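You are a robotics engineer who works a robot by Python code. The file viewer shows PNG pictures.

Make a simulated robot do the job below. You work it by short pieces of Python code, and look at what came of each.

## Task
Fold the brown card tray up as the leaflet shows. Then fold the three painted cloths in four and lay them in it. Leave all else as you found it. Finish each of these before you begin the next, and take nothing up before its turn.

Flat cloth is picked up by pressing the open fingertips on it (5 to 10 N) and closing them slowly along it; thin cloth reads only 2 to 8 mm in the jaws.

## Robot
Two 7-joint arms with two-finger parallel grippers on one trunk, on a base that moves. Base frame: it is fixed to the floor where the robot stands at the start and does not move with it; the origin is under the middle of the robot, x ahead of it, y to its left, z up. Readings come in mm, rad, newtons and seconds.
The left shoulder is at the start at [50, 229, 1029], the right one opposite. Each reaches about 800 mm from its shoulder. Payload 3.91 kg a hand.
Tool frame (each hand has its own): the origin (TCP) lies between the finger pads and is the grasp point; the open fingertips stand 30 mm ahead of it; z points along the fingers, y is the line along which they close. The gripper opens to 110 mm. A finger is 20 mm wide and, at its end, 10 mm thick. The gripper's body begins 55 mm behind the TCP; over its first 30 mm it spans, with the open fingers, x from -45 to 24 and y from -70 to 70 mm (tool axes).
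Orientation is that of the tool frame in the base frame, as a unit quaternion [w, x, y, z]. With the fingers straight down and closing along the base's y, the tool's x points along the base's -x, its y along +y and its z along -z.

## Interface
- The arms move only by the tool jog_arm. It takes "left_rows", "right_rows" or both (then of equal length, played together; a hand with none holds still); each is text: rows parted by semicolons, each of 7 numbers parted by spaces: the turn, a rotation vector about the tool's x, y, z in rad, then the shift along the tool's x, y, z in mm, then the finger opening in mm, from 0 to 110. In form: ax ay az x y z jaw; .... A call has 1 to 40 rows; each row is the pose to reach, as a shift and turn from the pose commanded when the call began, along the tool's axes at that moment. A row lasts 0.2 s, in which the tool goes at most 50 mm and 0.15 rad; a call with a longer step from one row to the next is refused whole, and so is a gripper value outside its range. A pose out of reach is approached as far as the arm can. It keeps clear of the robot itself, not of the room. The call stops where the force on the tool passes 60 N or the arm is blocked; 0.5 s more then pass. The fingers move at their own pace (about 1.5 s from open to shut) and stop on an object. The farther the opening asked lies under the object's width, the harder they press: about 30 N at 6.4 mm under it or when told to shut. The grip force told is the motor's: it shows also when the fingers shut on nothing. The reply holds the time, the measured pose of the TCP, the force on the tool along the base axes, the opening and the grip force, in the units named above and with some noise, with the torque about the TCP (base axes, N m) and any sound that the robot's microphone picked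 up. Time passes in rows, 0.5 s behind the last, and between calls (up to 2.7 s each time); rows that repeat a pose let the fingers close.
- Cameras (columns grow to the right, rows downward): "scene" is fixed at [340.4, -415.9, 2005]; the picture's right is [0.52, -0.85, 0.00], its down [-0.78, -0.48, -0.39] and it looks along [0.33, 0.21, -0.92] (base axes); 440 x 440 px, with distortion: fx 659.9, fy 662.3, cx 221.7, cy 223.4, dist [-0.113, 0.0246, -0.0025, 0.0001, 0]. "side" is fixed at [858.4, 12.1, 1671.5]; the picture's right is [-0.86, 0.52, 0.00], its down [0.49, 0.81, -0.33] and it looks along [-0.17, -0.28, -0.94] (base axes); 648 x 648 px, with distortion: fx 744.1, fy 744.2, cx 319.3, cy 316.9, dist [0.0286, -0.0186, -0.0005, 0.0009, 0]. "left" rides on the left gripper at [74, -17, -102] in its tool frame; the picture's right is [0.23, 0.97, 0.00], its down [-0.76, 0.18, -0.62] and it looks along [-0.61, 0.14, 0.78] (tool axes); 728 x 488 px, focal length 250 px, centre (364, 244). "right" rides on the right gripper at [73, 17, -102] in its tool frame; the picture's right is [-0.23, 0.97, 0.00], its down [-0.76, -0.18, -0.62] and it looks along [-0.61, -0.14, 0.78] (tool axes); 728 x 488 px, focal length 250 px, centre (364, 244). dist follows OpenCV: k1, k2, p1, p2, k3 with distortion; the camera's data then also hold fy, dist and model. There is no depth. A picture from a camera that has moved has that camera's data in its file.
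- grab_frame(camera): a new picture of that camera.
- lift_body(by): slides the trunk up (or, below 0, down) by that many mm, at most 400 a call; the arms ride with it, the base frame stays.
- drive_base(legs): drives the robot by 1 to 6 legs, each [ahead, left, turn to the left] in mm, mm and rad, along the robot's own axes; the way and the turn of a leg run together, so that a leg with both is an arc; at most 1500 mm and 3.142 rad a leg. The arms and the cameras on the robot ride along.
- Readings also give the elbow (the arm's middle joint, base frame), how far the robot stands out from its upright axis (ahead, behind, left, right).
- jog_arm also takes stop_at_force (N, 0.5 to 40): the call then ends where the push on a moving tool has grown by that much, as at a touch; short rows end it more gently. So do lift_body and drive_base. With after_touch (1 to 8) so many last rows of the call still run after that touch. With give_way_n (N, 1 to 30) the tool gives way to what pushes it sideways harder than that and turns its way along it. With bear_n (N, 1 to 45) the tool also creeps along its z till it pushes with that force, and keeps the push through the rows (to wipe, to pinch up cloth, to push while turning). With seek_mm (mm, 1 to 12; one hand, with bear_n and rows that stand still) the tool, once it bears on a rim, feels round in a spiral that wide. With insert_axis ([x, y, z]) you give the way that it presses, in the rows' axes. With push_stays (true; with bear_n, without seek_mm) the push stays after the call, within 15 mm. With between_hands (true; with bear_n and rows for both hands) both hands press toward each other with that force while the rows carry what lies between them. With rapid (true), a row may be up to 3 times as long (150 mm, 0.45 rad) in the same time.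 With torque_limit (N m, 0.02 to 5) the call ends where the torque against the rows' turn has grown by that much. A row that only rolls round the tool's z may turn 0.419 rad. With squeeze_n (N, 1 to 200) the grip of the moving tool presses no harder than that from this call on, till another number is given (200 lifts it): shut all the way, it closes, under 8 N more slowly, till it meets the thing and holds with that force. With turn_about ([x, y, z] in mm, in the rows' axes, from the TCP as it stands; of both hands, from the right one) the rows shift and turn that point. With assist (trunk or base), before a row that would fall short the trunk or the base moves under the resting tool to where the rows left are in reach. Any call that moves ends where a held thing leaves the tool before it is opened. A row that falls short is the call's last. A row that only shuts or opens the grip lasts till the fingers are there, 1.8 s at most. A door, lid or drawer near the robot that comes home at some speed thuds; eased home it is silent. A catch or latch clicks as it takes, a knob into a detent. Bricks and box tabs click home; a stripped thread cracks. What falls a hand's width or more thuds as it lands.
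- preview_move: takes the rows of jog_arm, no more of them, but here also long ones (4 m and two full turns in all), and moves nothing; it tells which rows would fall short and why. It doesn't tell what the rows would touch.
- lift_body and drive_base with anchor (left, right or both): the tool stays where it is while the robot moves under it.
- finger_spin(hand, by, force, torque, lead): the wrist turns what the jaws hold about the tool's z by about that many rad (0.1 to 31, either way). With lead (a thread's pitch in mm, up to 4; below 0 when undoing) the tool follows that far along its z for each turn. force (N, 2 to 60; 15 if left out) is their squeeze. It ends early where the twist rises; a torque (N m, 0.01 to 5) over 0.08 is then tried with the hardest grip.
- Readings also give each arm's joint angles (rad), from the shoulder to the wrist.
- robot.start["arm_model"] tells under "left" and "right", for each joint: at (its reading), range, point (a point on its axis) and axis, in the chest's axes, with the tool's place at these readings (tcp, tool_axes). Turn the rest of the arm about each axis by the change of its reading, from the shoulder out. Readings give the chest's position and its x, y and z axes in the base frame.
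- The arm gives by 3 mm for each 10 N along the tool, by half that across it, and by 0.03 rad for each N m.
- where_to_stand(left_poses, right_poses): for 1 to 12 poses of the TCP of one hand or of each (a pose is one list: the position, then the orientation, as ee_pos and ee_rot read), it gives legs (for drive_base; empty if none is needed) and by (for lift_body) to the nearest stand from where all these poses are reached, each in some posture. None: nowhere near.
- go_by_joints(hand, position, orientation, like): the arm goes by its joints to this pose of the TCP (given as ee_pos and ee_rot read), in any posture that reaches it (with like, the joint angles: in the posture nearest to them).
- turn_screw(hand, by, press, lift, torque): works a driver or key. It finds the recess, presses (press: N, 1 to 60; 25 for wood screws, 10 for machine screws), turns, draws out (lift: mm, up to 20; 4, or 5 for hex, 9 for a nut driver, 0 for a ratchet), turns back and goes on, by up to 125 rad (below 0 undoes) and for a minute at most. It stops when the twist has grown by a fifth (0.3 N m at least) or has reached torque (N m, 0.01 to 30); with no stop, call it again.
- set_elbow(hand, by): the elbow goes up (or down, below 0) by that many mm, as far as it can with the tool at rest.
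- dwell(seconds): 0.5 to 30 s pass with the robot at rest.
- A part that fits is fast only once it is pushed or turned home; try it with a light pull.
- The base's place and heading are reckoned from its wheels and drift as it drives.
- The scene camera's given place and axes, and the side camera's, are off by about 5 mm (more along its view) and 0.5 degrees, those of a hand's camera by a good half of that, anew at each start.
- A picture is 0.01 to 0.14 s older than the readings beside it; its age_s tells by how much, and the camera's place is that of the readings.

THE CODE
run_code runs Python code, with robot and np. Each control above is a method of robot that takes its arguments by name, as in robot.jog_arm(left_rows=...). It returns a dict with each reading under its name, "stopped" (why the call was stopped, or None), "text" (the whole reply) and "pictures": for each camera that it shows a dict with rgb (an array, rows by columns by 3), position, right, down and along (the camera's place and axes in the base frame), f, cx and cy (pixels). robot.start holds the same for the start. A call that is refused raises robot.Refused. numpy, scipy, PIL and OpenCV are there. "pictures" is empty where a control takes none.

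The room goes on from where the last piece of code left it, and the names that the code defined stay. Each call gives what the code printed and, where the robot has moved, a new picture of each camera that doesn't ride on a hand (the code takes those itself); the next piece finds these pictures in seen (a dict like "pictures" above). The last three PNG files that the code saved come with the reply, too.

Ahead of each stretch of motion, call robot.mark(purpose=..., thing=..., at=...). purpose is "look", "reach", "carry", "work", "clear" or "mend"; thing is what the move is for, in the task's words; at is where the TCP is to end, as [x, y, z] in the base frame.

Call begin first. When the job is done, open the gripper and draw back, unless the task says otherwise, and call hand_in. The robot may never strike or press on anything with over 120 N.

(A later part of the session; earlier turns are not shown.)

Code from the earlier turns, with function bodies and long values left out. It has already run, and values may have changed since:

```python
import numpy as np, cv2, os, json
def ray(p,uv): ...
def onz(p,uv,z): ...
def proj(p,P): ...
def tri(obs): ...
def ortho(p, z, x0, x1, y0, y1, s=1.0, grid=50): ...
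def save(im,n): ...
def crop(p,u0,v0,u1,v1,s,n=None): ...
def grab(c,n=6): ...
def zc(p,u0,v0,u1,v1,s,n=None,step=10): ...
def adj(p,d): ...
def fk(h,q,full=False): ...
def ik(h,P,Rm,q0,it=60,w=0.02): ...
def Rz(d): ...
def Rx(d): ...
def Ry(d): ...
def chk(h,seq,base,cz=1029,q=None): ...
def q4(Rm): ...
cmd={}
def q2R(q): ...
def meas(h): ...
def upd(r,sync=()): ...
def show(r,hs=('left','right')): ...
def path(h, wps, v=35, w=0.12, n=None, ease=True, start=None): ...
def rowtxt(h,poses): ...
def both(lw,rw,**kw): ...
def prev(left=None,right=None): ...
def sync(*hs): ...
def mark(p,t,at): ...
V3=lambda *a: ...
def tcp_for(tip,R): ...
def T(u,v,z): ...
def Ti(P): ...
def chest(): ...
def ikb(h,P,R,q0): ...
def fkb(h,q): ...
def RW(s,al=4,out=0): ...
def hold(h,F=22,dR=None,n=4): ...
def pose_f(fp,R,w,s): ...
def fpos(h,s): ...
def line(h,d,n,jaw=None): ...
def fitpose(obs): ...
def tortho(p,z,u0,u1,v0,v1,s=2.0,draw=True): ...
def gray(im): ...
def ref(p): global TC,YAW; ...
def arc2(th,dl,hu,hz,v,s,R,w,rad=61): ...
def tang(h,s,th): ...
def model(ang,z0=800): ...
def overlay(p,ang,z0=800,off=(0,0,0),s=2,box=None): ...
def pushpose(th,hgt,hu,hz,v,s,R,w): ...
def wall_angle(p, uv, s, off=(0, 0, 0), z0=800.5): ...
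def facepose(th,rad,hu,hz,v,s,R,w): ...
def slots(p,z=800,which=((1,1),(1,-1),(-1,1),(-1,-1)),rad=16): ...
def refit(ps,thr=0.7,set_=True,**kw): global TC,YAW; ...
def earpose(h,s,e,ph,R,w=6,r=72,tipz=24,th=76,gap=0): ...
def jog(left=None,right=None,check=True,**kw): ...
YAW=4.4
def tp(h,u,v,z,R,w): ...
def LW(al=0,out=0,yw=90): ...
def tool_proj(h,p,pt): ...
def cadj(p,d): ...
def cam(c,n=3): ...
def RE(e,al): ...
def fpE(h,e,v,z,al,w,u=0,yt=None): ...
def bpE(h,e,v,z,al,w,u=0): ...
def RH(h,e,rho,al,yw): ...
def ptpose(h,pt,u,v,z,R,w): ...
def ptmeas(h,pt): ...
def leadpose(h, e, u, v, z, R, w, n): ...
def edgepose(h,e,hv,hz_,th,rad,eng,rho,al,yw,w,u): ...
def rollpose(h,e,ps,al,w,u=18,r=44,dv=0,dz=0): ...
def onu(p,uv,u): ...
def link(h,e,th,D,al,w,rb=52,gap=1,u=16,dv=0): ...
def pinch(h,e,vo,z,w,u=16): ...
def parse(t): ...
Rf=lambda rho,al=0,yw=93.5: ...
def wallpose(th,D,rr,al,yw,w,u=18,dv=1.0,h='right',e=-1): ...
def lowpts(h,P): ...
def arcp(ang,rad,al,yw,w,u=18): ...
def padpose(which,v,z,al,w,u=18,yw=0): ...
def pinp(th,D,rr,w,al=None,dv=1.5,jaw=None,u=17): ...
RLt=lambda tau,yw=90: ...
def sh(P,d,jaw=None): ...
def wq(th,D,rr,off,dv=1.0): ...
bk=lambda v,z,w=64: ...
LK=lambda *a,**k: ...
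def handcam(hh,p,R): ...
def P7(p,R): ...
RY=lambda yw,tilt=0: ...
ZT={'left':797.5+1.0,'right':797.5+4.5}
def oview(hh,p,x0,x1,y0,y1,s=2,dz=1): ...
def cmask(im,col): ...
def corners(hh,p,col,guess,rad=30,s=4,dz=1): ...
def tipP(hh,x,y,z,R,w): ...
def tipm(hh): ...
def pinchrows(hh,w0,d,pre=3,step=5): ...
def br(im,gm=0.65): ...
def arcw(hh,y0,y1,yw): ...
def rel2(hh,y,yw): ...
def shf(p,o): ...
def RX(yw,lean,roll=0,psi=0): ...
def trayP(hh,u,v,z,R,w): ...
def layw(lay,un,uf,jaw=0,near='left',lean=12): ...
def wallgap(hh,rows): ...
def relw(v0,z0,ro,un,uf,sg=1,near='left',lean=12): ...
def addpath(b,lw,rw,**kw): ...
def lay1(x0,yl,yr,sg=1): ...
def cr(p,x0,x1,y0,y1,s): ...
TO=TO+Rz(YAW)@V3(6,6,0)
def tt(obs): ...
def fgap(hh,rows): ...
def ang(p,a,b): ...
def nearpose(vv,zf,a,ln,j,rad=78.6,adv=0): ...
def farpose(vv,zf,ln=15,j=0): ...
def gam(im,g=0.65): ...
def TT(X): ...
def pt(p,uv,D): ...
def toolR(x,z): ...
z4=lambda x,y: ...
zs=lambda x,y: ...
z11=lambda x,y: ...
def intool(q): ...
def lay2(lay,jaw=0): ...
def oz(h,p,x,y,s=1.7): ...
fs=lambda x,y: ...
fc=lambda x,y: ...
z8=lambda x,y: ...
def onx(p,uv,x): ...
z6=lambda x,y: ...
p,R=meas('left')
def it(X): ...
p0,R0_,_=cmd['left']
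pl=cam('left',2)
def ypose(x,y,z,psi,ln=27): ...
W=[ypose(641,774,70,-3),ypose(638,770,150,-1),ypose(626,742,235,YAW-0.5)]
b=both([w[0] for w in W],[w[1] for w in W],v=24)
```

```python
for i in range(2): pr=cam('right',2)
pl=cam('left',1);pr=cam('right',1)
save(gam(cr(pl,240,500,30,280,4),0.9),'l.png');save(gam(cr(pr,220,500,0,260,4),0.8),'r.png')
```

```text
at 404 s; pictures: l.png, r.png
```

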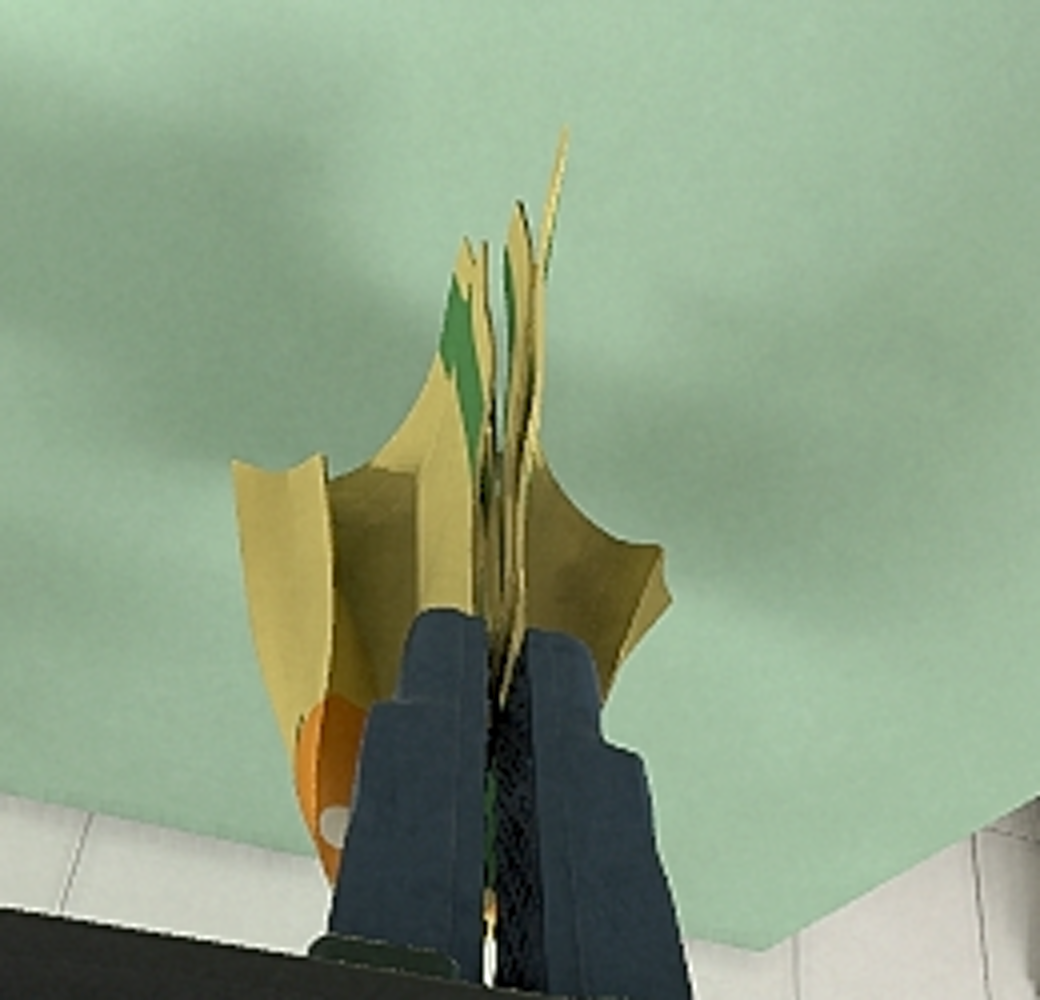

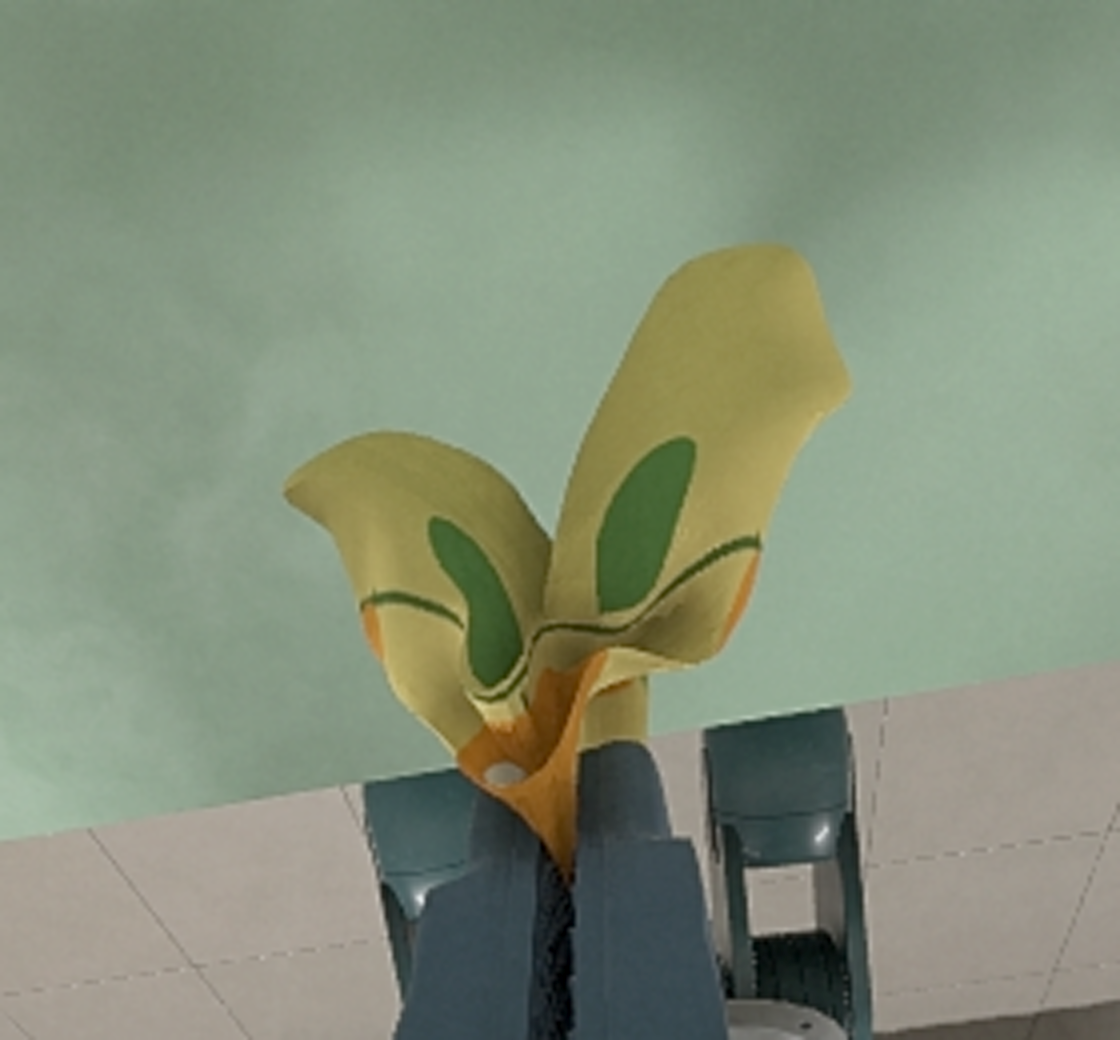

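```python
mark('carry','yellow cloth',[530,-100,1050])
r=robot.drive_base(legs=[[3,-833,0]]);upd(r,('left','right'));show(r)
print([l for l in r['text'].split('\n') if l.startswith('robot x')])
for h in('left','right'): print(h,tipm(h),np.round(Ti(tipm(h)-TO),1))
```

```text
t=411.3 stop=None ['stops so far: 1, the hardest at 68 N']
  left p=[513.2, -95.6, 1050.0] F=[-0.1, -0.1, -0.2] T=[0.04, -0.13, -0.01] w=4.2 g=9.6 q=[2.12, 0.19, -1.43, 1.88, -1.45, 1.73, -1.36]
  right p=[620.6, -86.3, 1065.9] F=[-0.3, 0.0, -0.4] T=[0.0, 0.05, -0.04] w=3.1 g=29.5 q=[2.22, 0.01, -2.03, 0.95, -0.62, 1.84, 0.77]
['robot x, y, heading: [149.9, -67.5, -0.008]']
left [526.8 -94.7 224.8] [-56.4 -49.2 224.8]
right [612.8 -86.9 234.9] [ 29.9 -47.8 234.9]
at 411 s; pictures: scene, side
```

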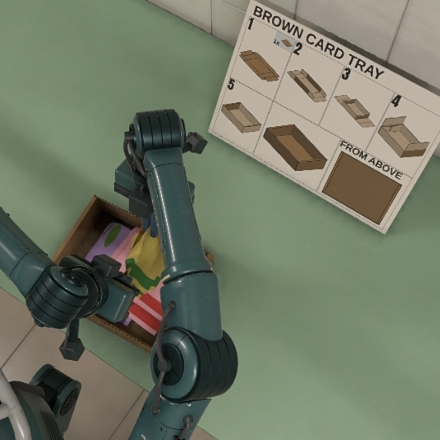

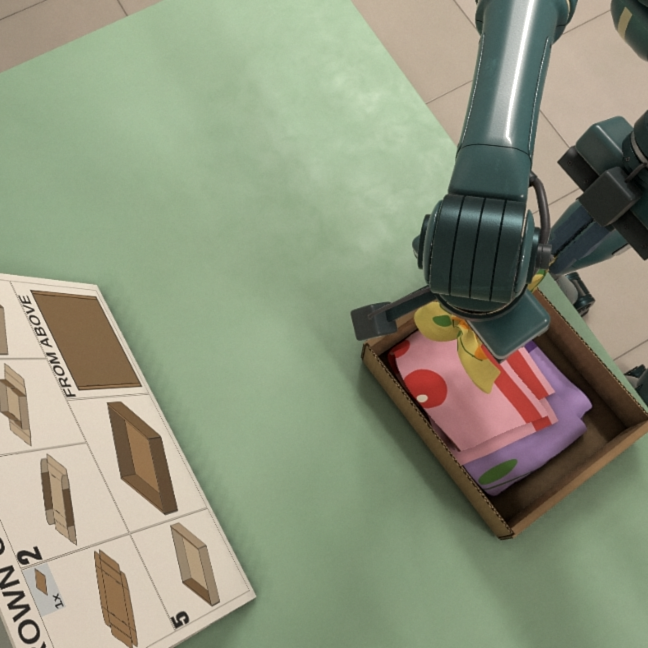

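```python
for i in range(3): pr=cam('right',2)
pl=cam('left',1);pr=cam('right',1);ps=cam('side',2);pc=cam('scene',2)
save(gam(cr(pl,240,600,20,290,3.5),0.8),'l.png');save(gam(cr(pr,120,480,0,270,3.5),0.7),'r.png')
save(np.hstack([cr(pc,25,225,180,380,4),cr(ps,350,648,240,538,800/298)]),'s.png')
```

```text
at 413 s; pictures: l.png, r.png, s.png
```

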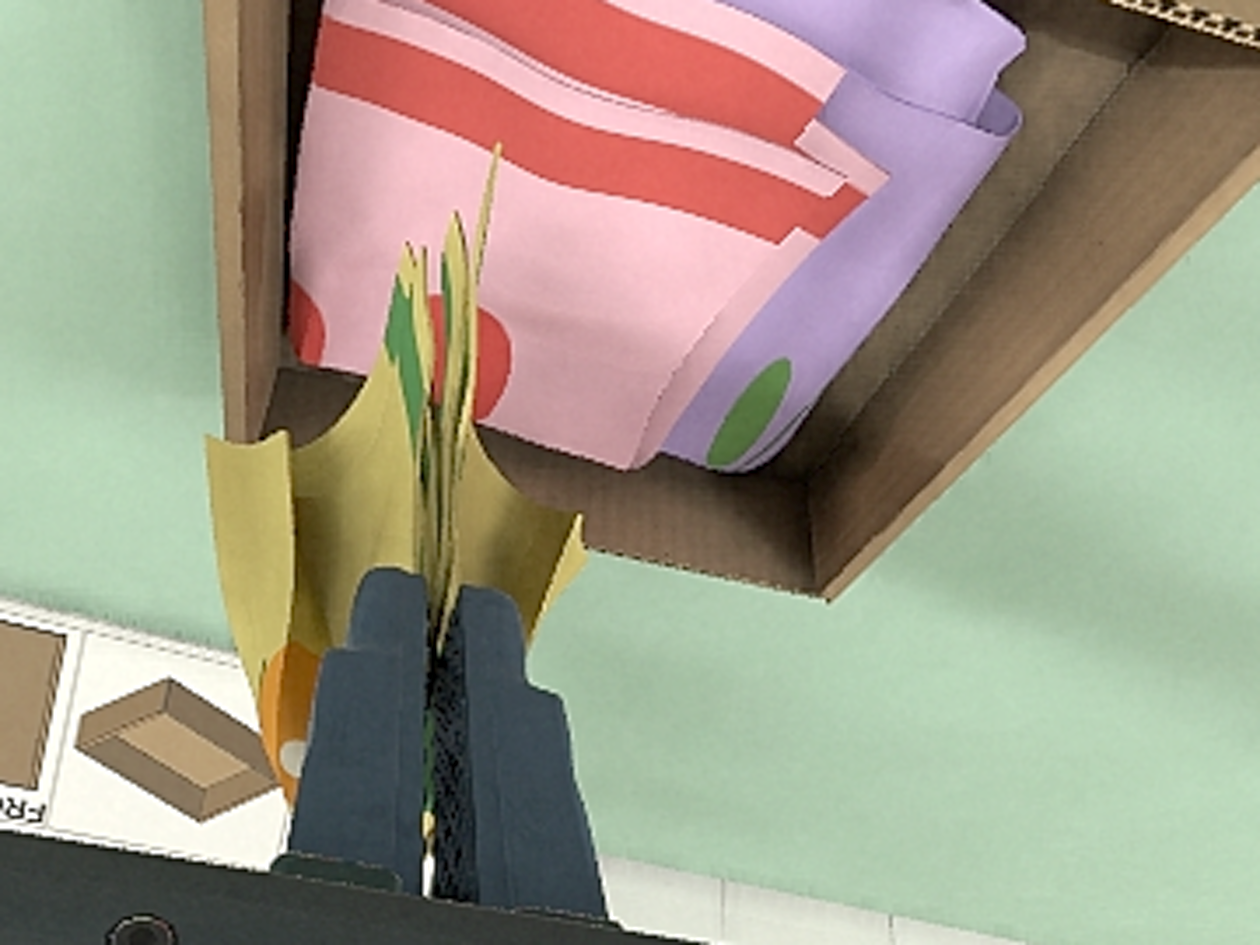

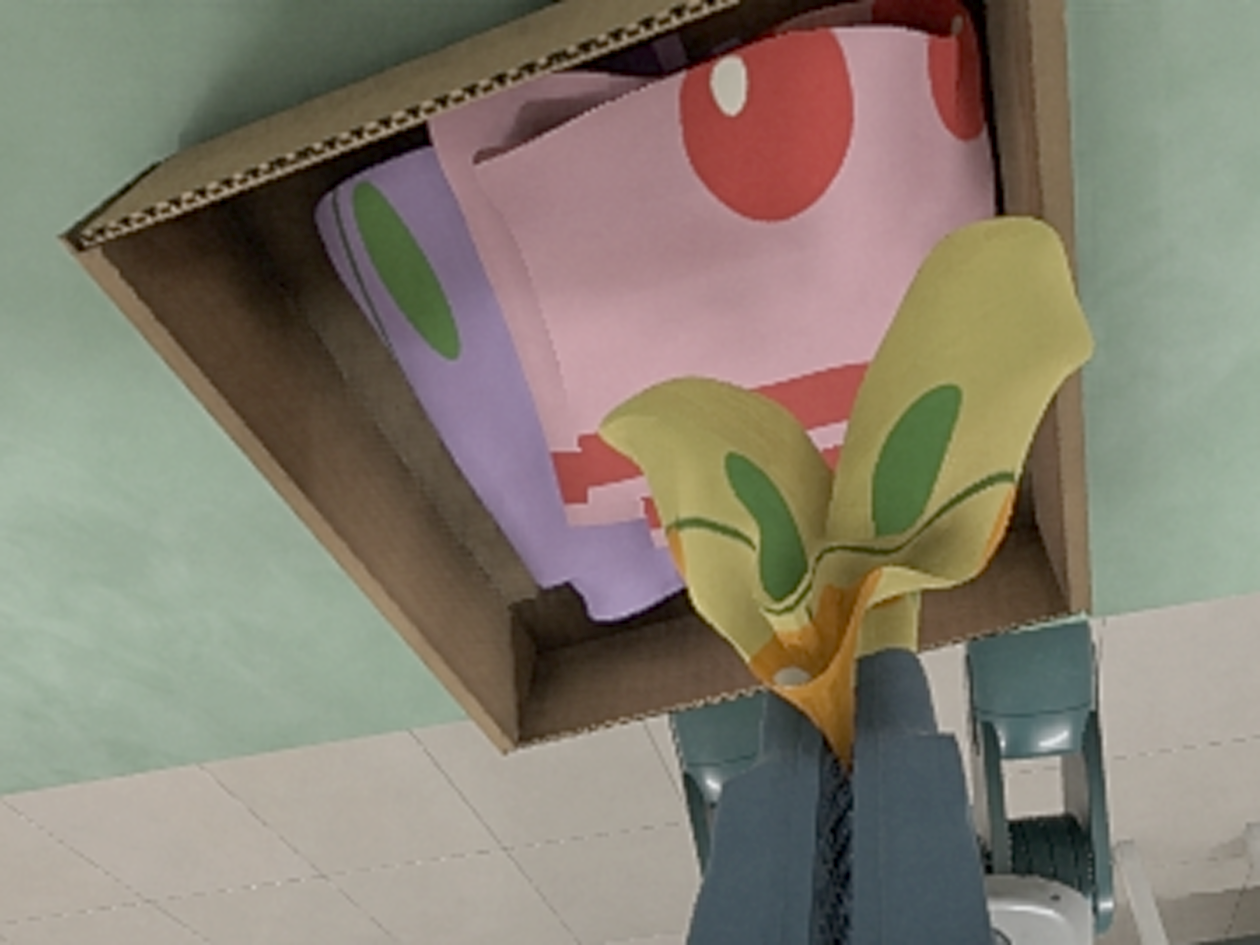

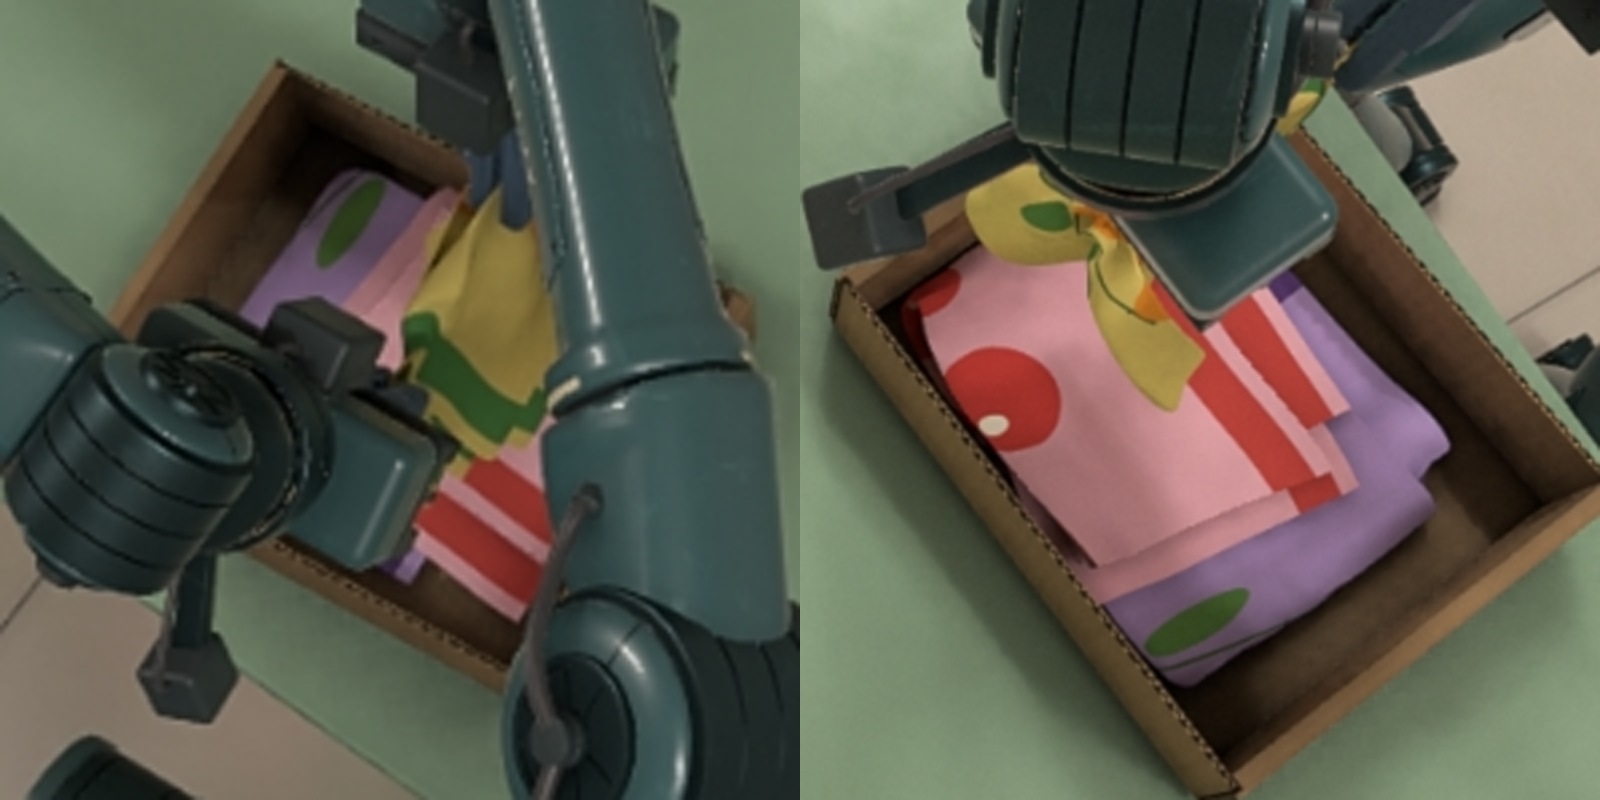

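```python
zl=lambda x,y:(x/3.5+240,y/3.5+20);zr=lambda x,y:(x/3.5+120,y/3.5)
print('L',np.round(Ti(onz(pl,zl(830,602),ZT['left']+64)-TO),1))
for xy in[(60,237),(508,753),(1088,613)]: print('R',np.round(Ti(onz(pr,zr(*xy),ZT['right']+64)-TO),1))
print('L purple nose/pink corner',np.round(Ti(onz(pl,zl(889,177),ZT['left']+15.5)-TO),1),np.round(Ti(onz(pl,zl(846,70),ZT['left']+13)-TO),1))
```

```text
L [ 94.5 140.  862.5]
R [ 91.8 138.8 866. ]
R [-112.8  132.6  866. ]
R [-106.8 -121.6  866. ]
L purple nose/pink corner [-39.2  76.1 814. ] [-59.8  47.8 811.5]
at 413 s; pictures: none, as the robot has not moved
```

```python
TO=TO+Rz(YAW)@V3(-7,8.7,0);DY=1.5
for h in('left','right'): print(h,np.round(Ti(tipm(h)-TO),1))
PL=shf(pl,TO+[0,0,1]);PR=shf(pr,TO+[0,0,4.5])
print('+v tip',tt([(PR,zr(600,430)),(ps,fs(1172,410))]),tt([(PR,zr(600,430)),(PL,zl(586,556))]),'crease',tt([(PL,zl(582,513)),(ps,fs(1205,355))]))
print('-v tip',tt([(PR,zr(1090,355)),(PL,zl(207,437))]))
print('near corners',tt([(PL,zl(410,243)),(pc,fc(500,447))]),tt([(PL,zl(424,248)),(pc,fc(530,445))]),tt([(PL,zl(498,145)),(pc,fc(445,475))]))
def yp(v,z,ro,j=0,uf=36,du=0,ln=27):
    out=[]
    for hh,u,dz,R in(('left',uf-86.5-du,-10,RX(0,ln,-ro,YAW+DY)),('right',uf,0,RX(-180,-15,-ro,YAW+DY))):
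        q=Rz(DY)@V3(u,v,0);out.append(trayP(hh,q[0],q[1],z+dz,R,j))
    return out
lay=[(-56,195,0),(-64,172,0),(-62,160,0),(-38,150,2),(-6,134,5),(28,108,8),(60,72,10),(80,46,11),(88,36,11)]
W=[yp(*x) for x in lay];bb=both([w[0] for w in W],[w[1] for w in W],v=18)
print(len(bb['left']),robot.preview_move(left_rows=rowtxt('left',bb['left']),right_rows=rowtxt('right',bb['right']))['text'][:600],[ (wallgap(h,bb[h]),fgap(h,bb[h])) for h in bb])
```

```text
left [-49.4 -57.9 224.8]
right [ 36.9 -56.5 234.9]
+v tip (array([ 42.9,  -0.3, 119.8]), [0.6, 0.6]) (array([ 41.6,   0.3, 118.5]), [0.3, 0.3]) crease (array([ 19.9,  -9. , 122.3]), [0.3, 0.3])
-v tip (array([  28. , -120.2,  118.1]), [0.8, 0.8])
near corners (array([-19.7, -70.7,  84. ]), [1.8, 1.8]) (array([ -4. , -70.7,  56.6]), [3.4, 3.4]) (array([-39.8, -52.7,  69.4]), [2.7, 2.7])
17 left hand would fall short: row 16, 17 (row 16: joint 4 at its end (1 is at the shoulder); short by 6.0 mm and 0.0 rad; the last pose is in reach with the trunk moved by 50.0 mm; with assist the robot looks for a place from which the rows are in reach)
right hand would fall short: row 15, 16, 17 (row 15: joint 2 at its end (1 is at the shoulder); short by 6.0 mm and 0.0 rad; no clear posture reaches the last pose from here; it does with the base 0.0 mm ahead and 100.0 to the left; it does with the tool turned by [0.506, 0.017, -0.14] rad about the base axes; with assist the robot looks for a p [(np.float64(17.7), np.float64(9.5)), (np.float64(39.9), np.float64(7.8))]
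at 413 s; pictures: scene, side
```

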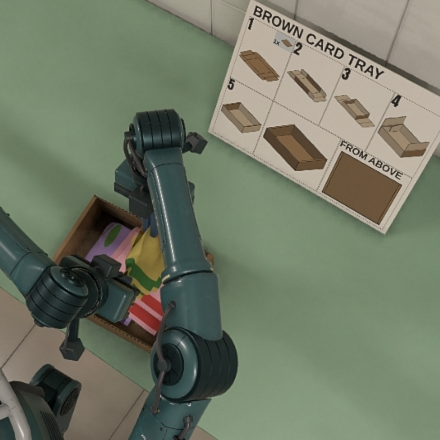

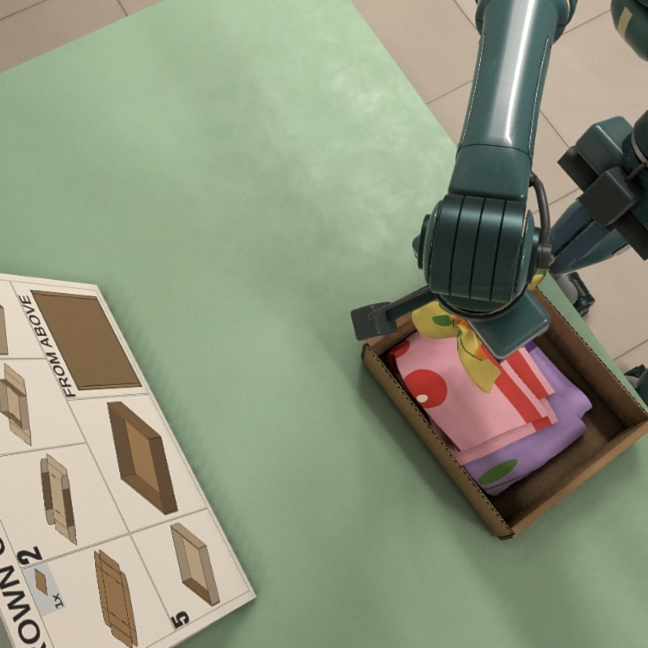

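```python
for ln,ro,ve,uf in[(18,8,84,36),(15,6,84,36),(15,4,86,34),(15,2,88,34),(12,0,88,34)]:
    lay=[(-50,195,0,0,62,0,25),(-56,165,0,0,62,0,22),(-38,145,0,0,52,0,20),(-6,128,ro*.4,0,42,0,ln),(28,104,ro*.7,0,uf,0,ln),(60,70,ro,0,uf,0,ln),(ve-7,46,ro,0,uf,0,ln),(ve,36,ro,0,uf,0,ln)]
    W=[yp(*x) for x in lay];bb=both([w[0] for w in W],[w[1] for w in W],v=18)
    print(ln,ro,ve,robot.preview_move(left_rows=rowtxt('left',bb['left']),right_rows=rowtxt('right',bb['right']))['text'][:330],[ (wallgap(h,bb[h]),fgap(h,bb[h])) for h in bb])
```

```text
18 8 84 right hand would fall short: row 17 (row 17: joint 2 at its end (1 is at the shoulder); short by 6.0 mm and 0.0 rad; no clear posture reaches the last pose from here; it does with the base 0.0 mm ahead and 100.0 to the left; it does with the tool turned by [0.244, 0.017, -0.07] rad about the base axes; with assist the robot look [(np.float64(28.0), np.float64(15.4)), (np.float64(40.9), np.float64(13.6))]
15 6 84 every row is in reach [(np.float64(32.3), np.float64(16.7)), (np.float64(42.4), np.float64(14.9))]
15 4 86 every row is in reach [(np.float64(33.9), np.float64(16.1)), (np.float64(44.0), np.float64(14.4))]
15 2 88 every row is in reach [(np.float64(35.4), np.float64(15.5)), (np.float64(45.5), np.float64(13.3))]
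12 0 88 every row is in reach [(np.float64(39.2), np.float64(16.8)), (np.float64(46.9), np.float64(14.2))]
at 413 s; pictures: scene, side
```

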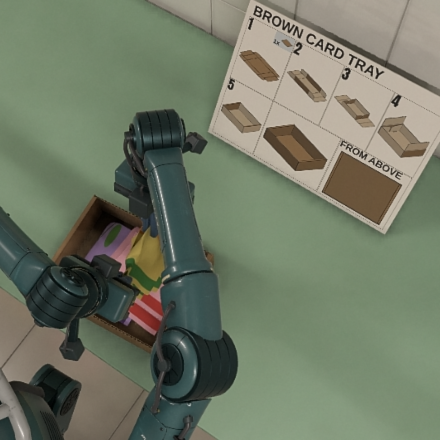

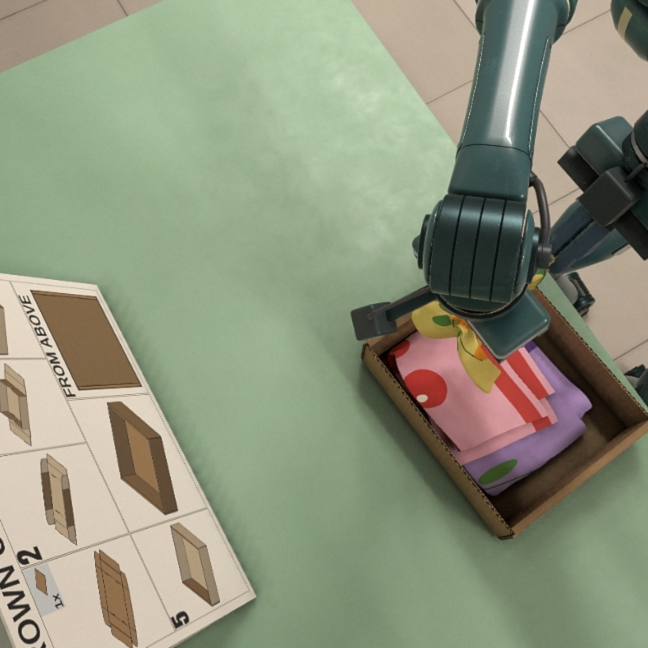

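```python
lay=[(-52,205,0,0,48,0,24),(-56,184,0,0,52,0,22),(-82,174,0,0,53,0,21),(-76,163,0,0,53,0,20),(-48,156,1,0,52,0,19),(-18,150,2,0,48,0,18),(14,138,3,0,43,0,17)]
W=[yp(*x) for x in lay];b=both([w[0] for w in W],[w[1] for w in W],v=16)
mark('carry','yellow cloth',yp(84,36,6,0,36,0,15)[0][0])
r=jog(**b)
pl=cam('left',1);pr=cam('right',1);ps=cam('side',1);pc=cam('scene',1)
save(gam(cr(pl,170,530,20,290,3.5),0.8),'l.png');save(gam(cr(pr,200,560,0,270,3.5),0.7),'r.png')
save(np.hstack([cr(pc,25,225,180,380,4),cr(ps,350,648,240,538,800/298)]),'s.png')
```

```text
t=415.9 stop=None ["left joints allow a turn about the tool's z of: [1.571, -4.363]", "right joints allow a turn about the tool's z of: [2.269, -4.014]", 'stops so far: 1, the hardest at 68 N']
  left p=[518.5, -23.6, 958.1] F=[-0.3, -0.2, -0.3] T=[0.04, -0.14, 0.0] w=4.2 g=10.0 q=[1.9, 0.47, -1.52, 2.12, -1.51, 1.6, -1.37]
  right p=[620.3, -13.4, 971.2] F=[-0.1, 0.0, -0.3] T=[0.01, 0.02, -0.03] w=3.1 g=30.0 q=[2.05, -0.18, -2.03, 0.88, -0.7, 1.71, 0.83]
at 416 s; pictures: scene, side, l.png, r.png, s.png
```

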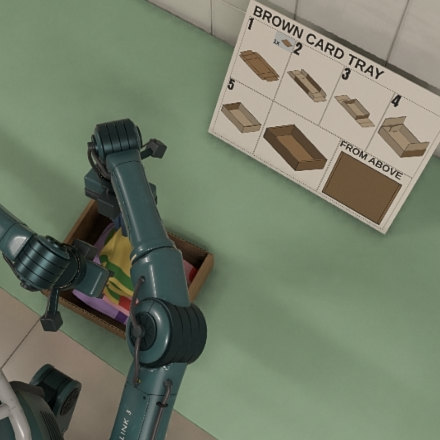

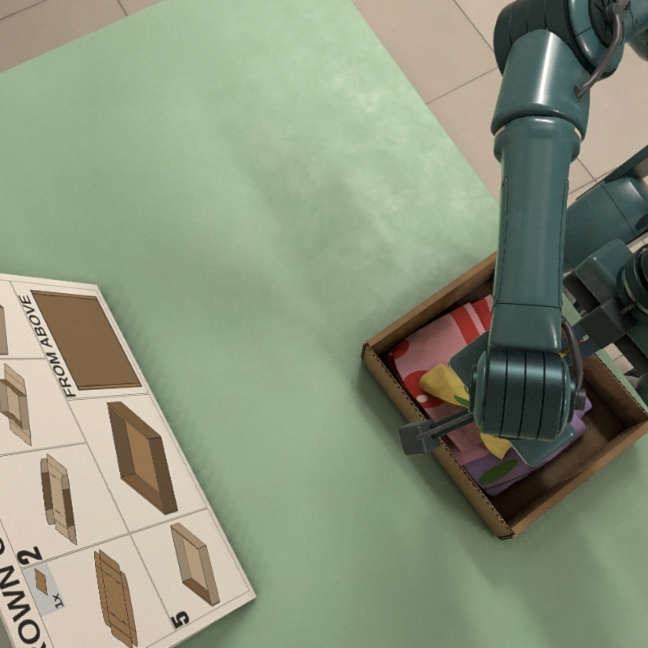

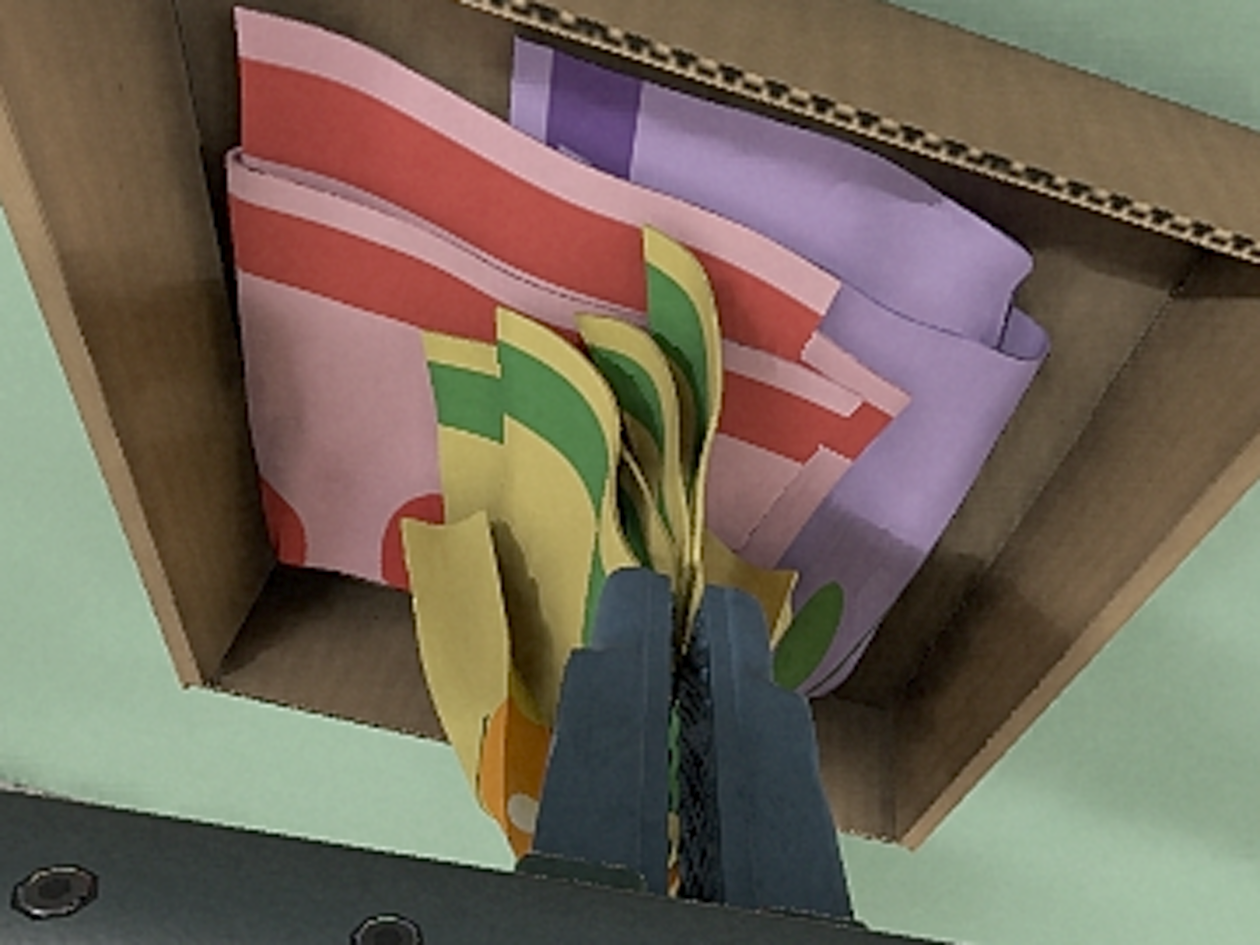

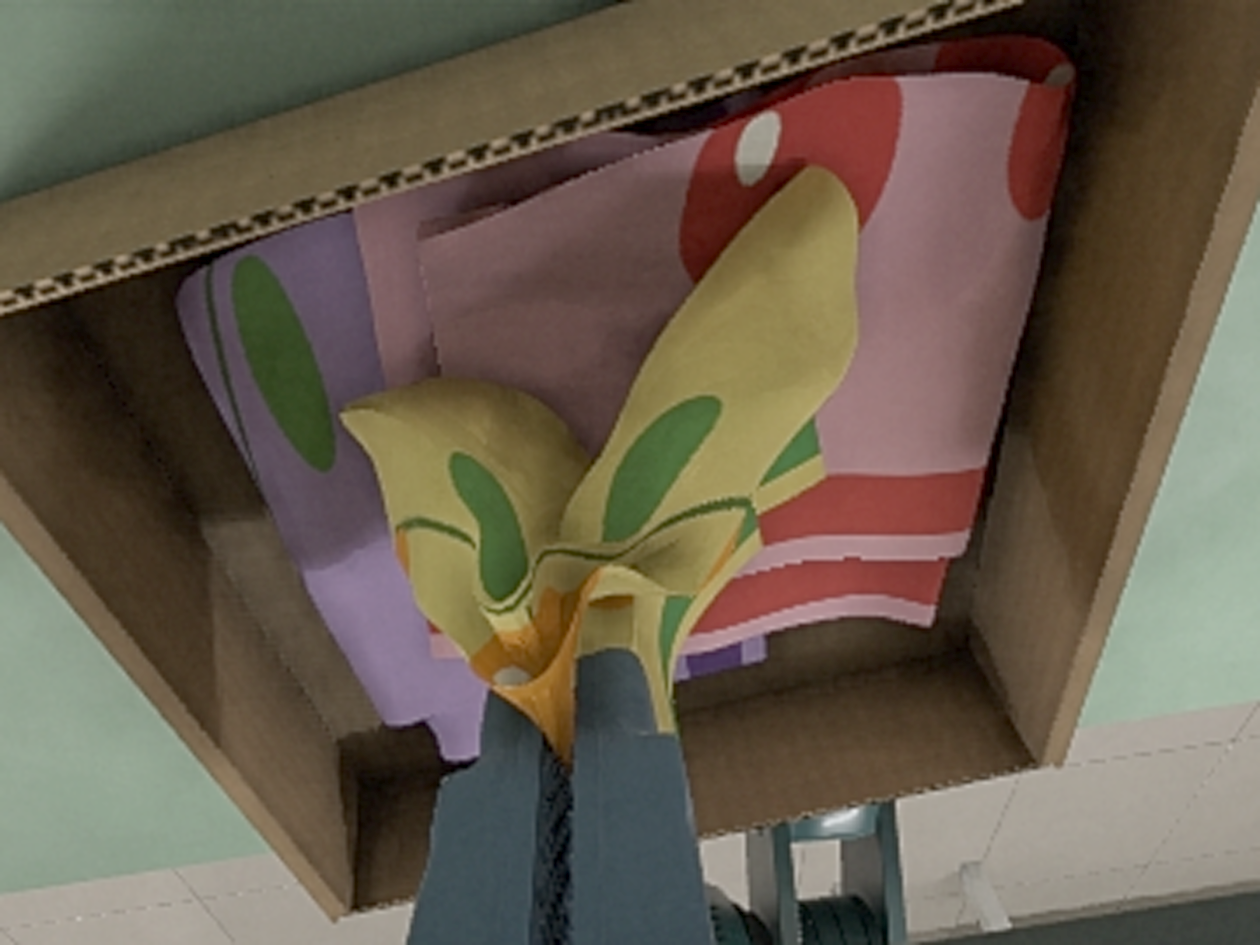

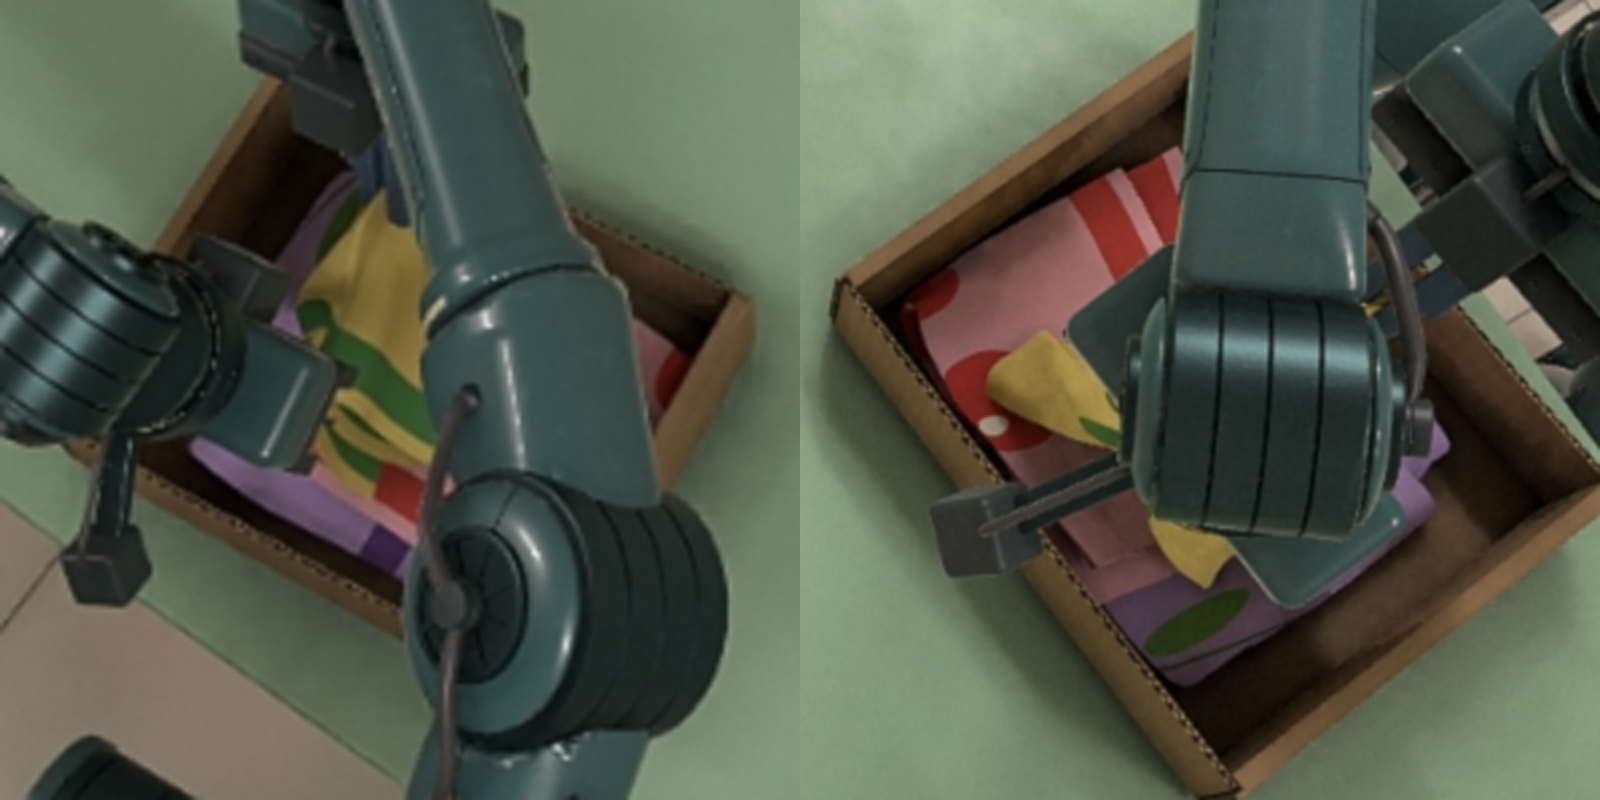

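```python
PL=shf(pl,TO+[0,0,1]);PR=shf(pr,TO+[0,0,4.5]);zl=lambda x,y:(x/3.5+170,y/3.5+20);zr=lambda x,y:(x/3.5+200,y/3.5)
print('+v tip',tt([(PR,zr(342,413)),(ps,fs(1210,587))]),'-v tip',tt([(PR,zr(820,167)),(ps,fs(990,375))]),tt([(PL,zl(402,521)),(PR,zr(858,300))]))
def yq(v,z,ro=0,j=0,uf=40,dz=-10,ln=17,lf=15):
    out=[];du=np.sqrt(87**2-dz**2)
    for hh,u,zz,R in(('left',uf-du,z+dz,RX(0,ln,-ro,YAW+DY)),('right',uf,z,RX(-180,-lf,-ro,YAW+DY))):
        q=Rz(DY)@V3(u,v,0);out.append(trayP(hh,q[0],q[1],zz,R,j))
    return out
def run(W,v=16,go=True,**kw):
    b=both([w[0] for w in W],[w[1] for w in W],v=v)
    print(len(b['left']),[ (wallgap(h,b[h]),fgap(h,b[h])) for h in b])
    if not go: print(robot.preview_move(left_rows=rowtxt('left',b['left']),right_rows=rowtxt('right',b['right']))['text'][:500]);return
    return jog(**b,**kw)
W=[yq(2,158,2,0,45,2,17,11),yq(-28,168,0,0,48,14,17,6),yq(-52,170,0,0,50,22,17,3)]
mark('mend','yellow cloth',W[-1][1][0])
r=run(W,v=18)
```

```text
+v tip (array([45. , 62.4, 12.8]), [0.5, 0.5]) -v tip (array([ 55.1, -70.3, -27.6]), [1.6, 1.6]) (array([ 44.9, -65.4,  23.1]), [0.9, 0.9])
7 [(np.float64(146.3), np.float64(83.6)), (np.float64(155.8), np.float64(91.0))]
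t=418.1 stop=None ["left joints allow a turn about the tool's z of: [1.571, -5.061]", "right joints allow a turn about the tool's z of: [2.443, -4.014]", 'stops so far: 1, the hardest at 68 N']
  left p=[534.7, -90.3, 1020.8] F=[1.3, 0.3, -1.9] T=[-0.01, -0.11, -0.02] w=4.2 g=10.0 q=[2.02, 0.21, -1.47, 1.79, -1.4, 1.7, -1.44]
  right p=[627.6, -80.4, 1005.3] F=[-1.9, -0.2, 1.5] T=[-0.02, 0.12, -0.04] w=3.1 g=30.0 q=[2.23, 0.09, -2.06, 1.25, -0.77, 1.5, 0.83]
at 418 s; pictures: scene, side
```

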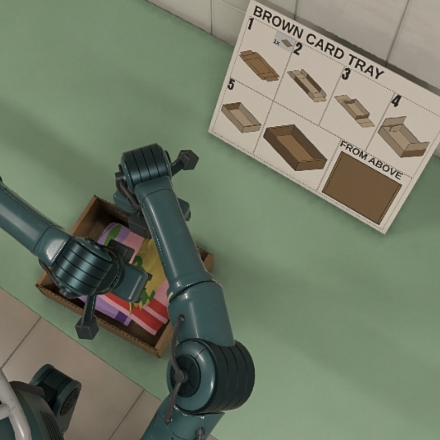

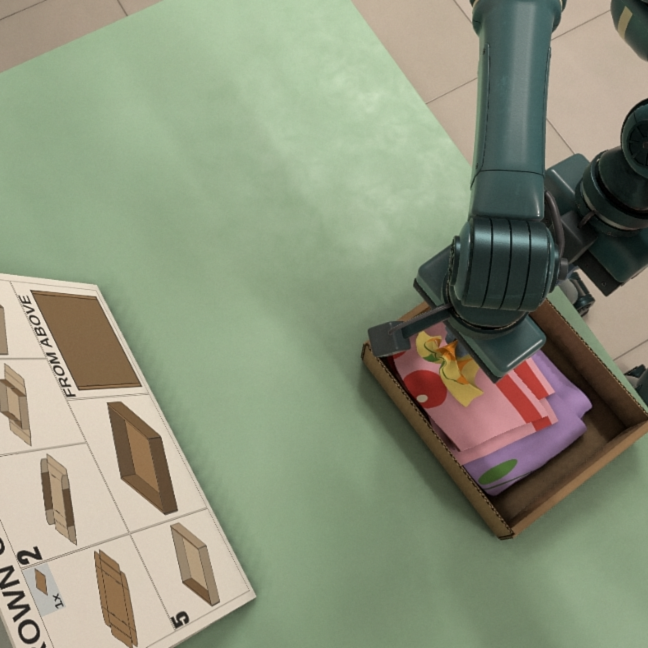

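```python
for i in range(2): pr=cam('right',2)
def look3(l=(200,560,20,290),r_=(180,540,0,270)):
    global pl,pr,ps,pc,PL,PR,zl,zr
    pl=cam('left',1);pr=cam('right',1);ps=cam('side',1);pc=cam('scene',1)
    PL=shf(pl,TO+[0,0,1]);PR=shf(pr,TO+[0,0,4.5]);zl=lambda x,y:(x/3.5+l[0],y/3.5+l[2]);zr=lambda x,y:(x/3.5+r_[0],y/3.5+r_[2])
    save(gam(cr(pl,*l,3.5),0.8),'l.png');save(gam(cr(pr,*r_,3.5),0.7),'r.png')
    save(np.hstack([cr(pc,25,225,180,380,4),cr(ps,350,648,240,538,800/298)]),'s.png')
look3()
```

```text
at 419 s; pictures: l.png, r.png, s.png
```

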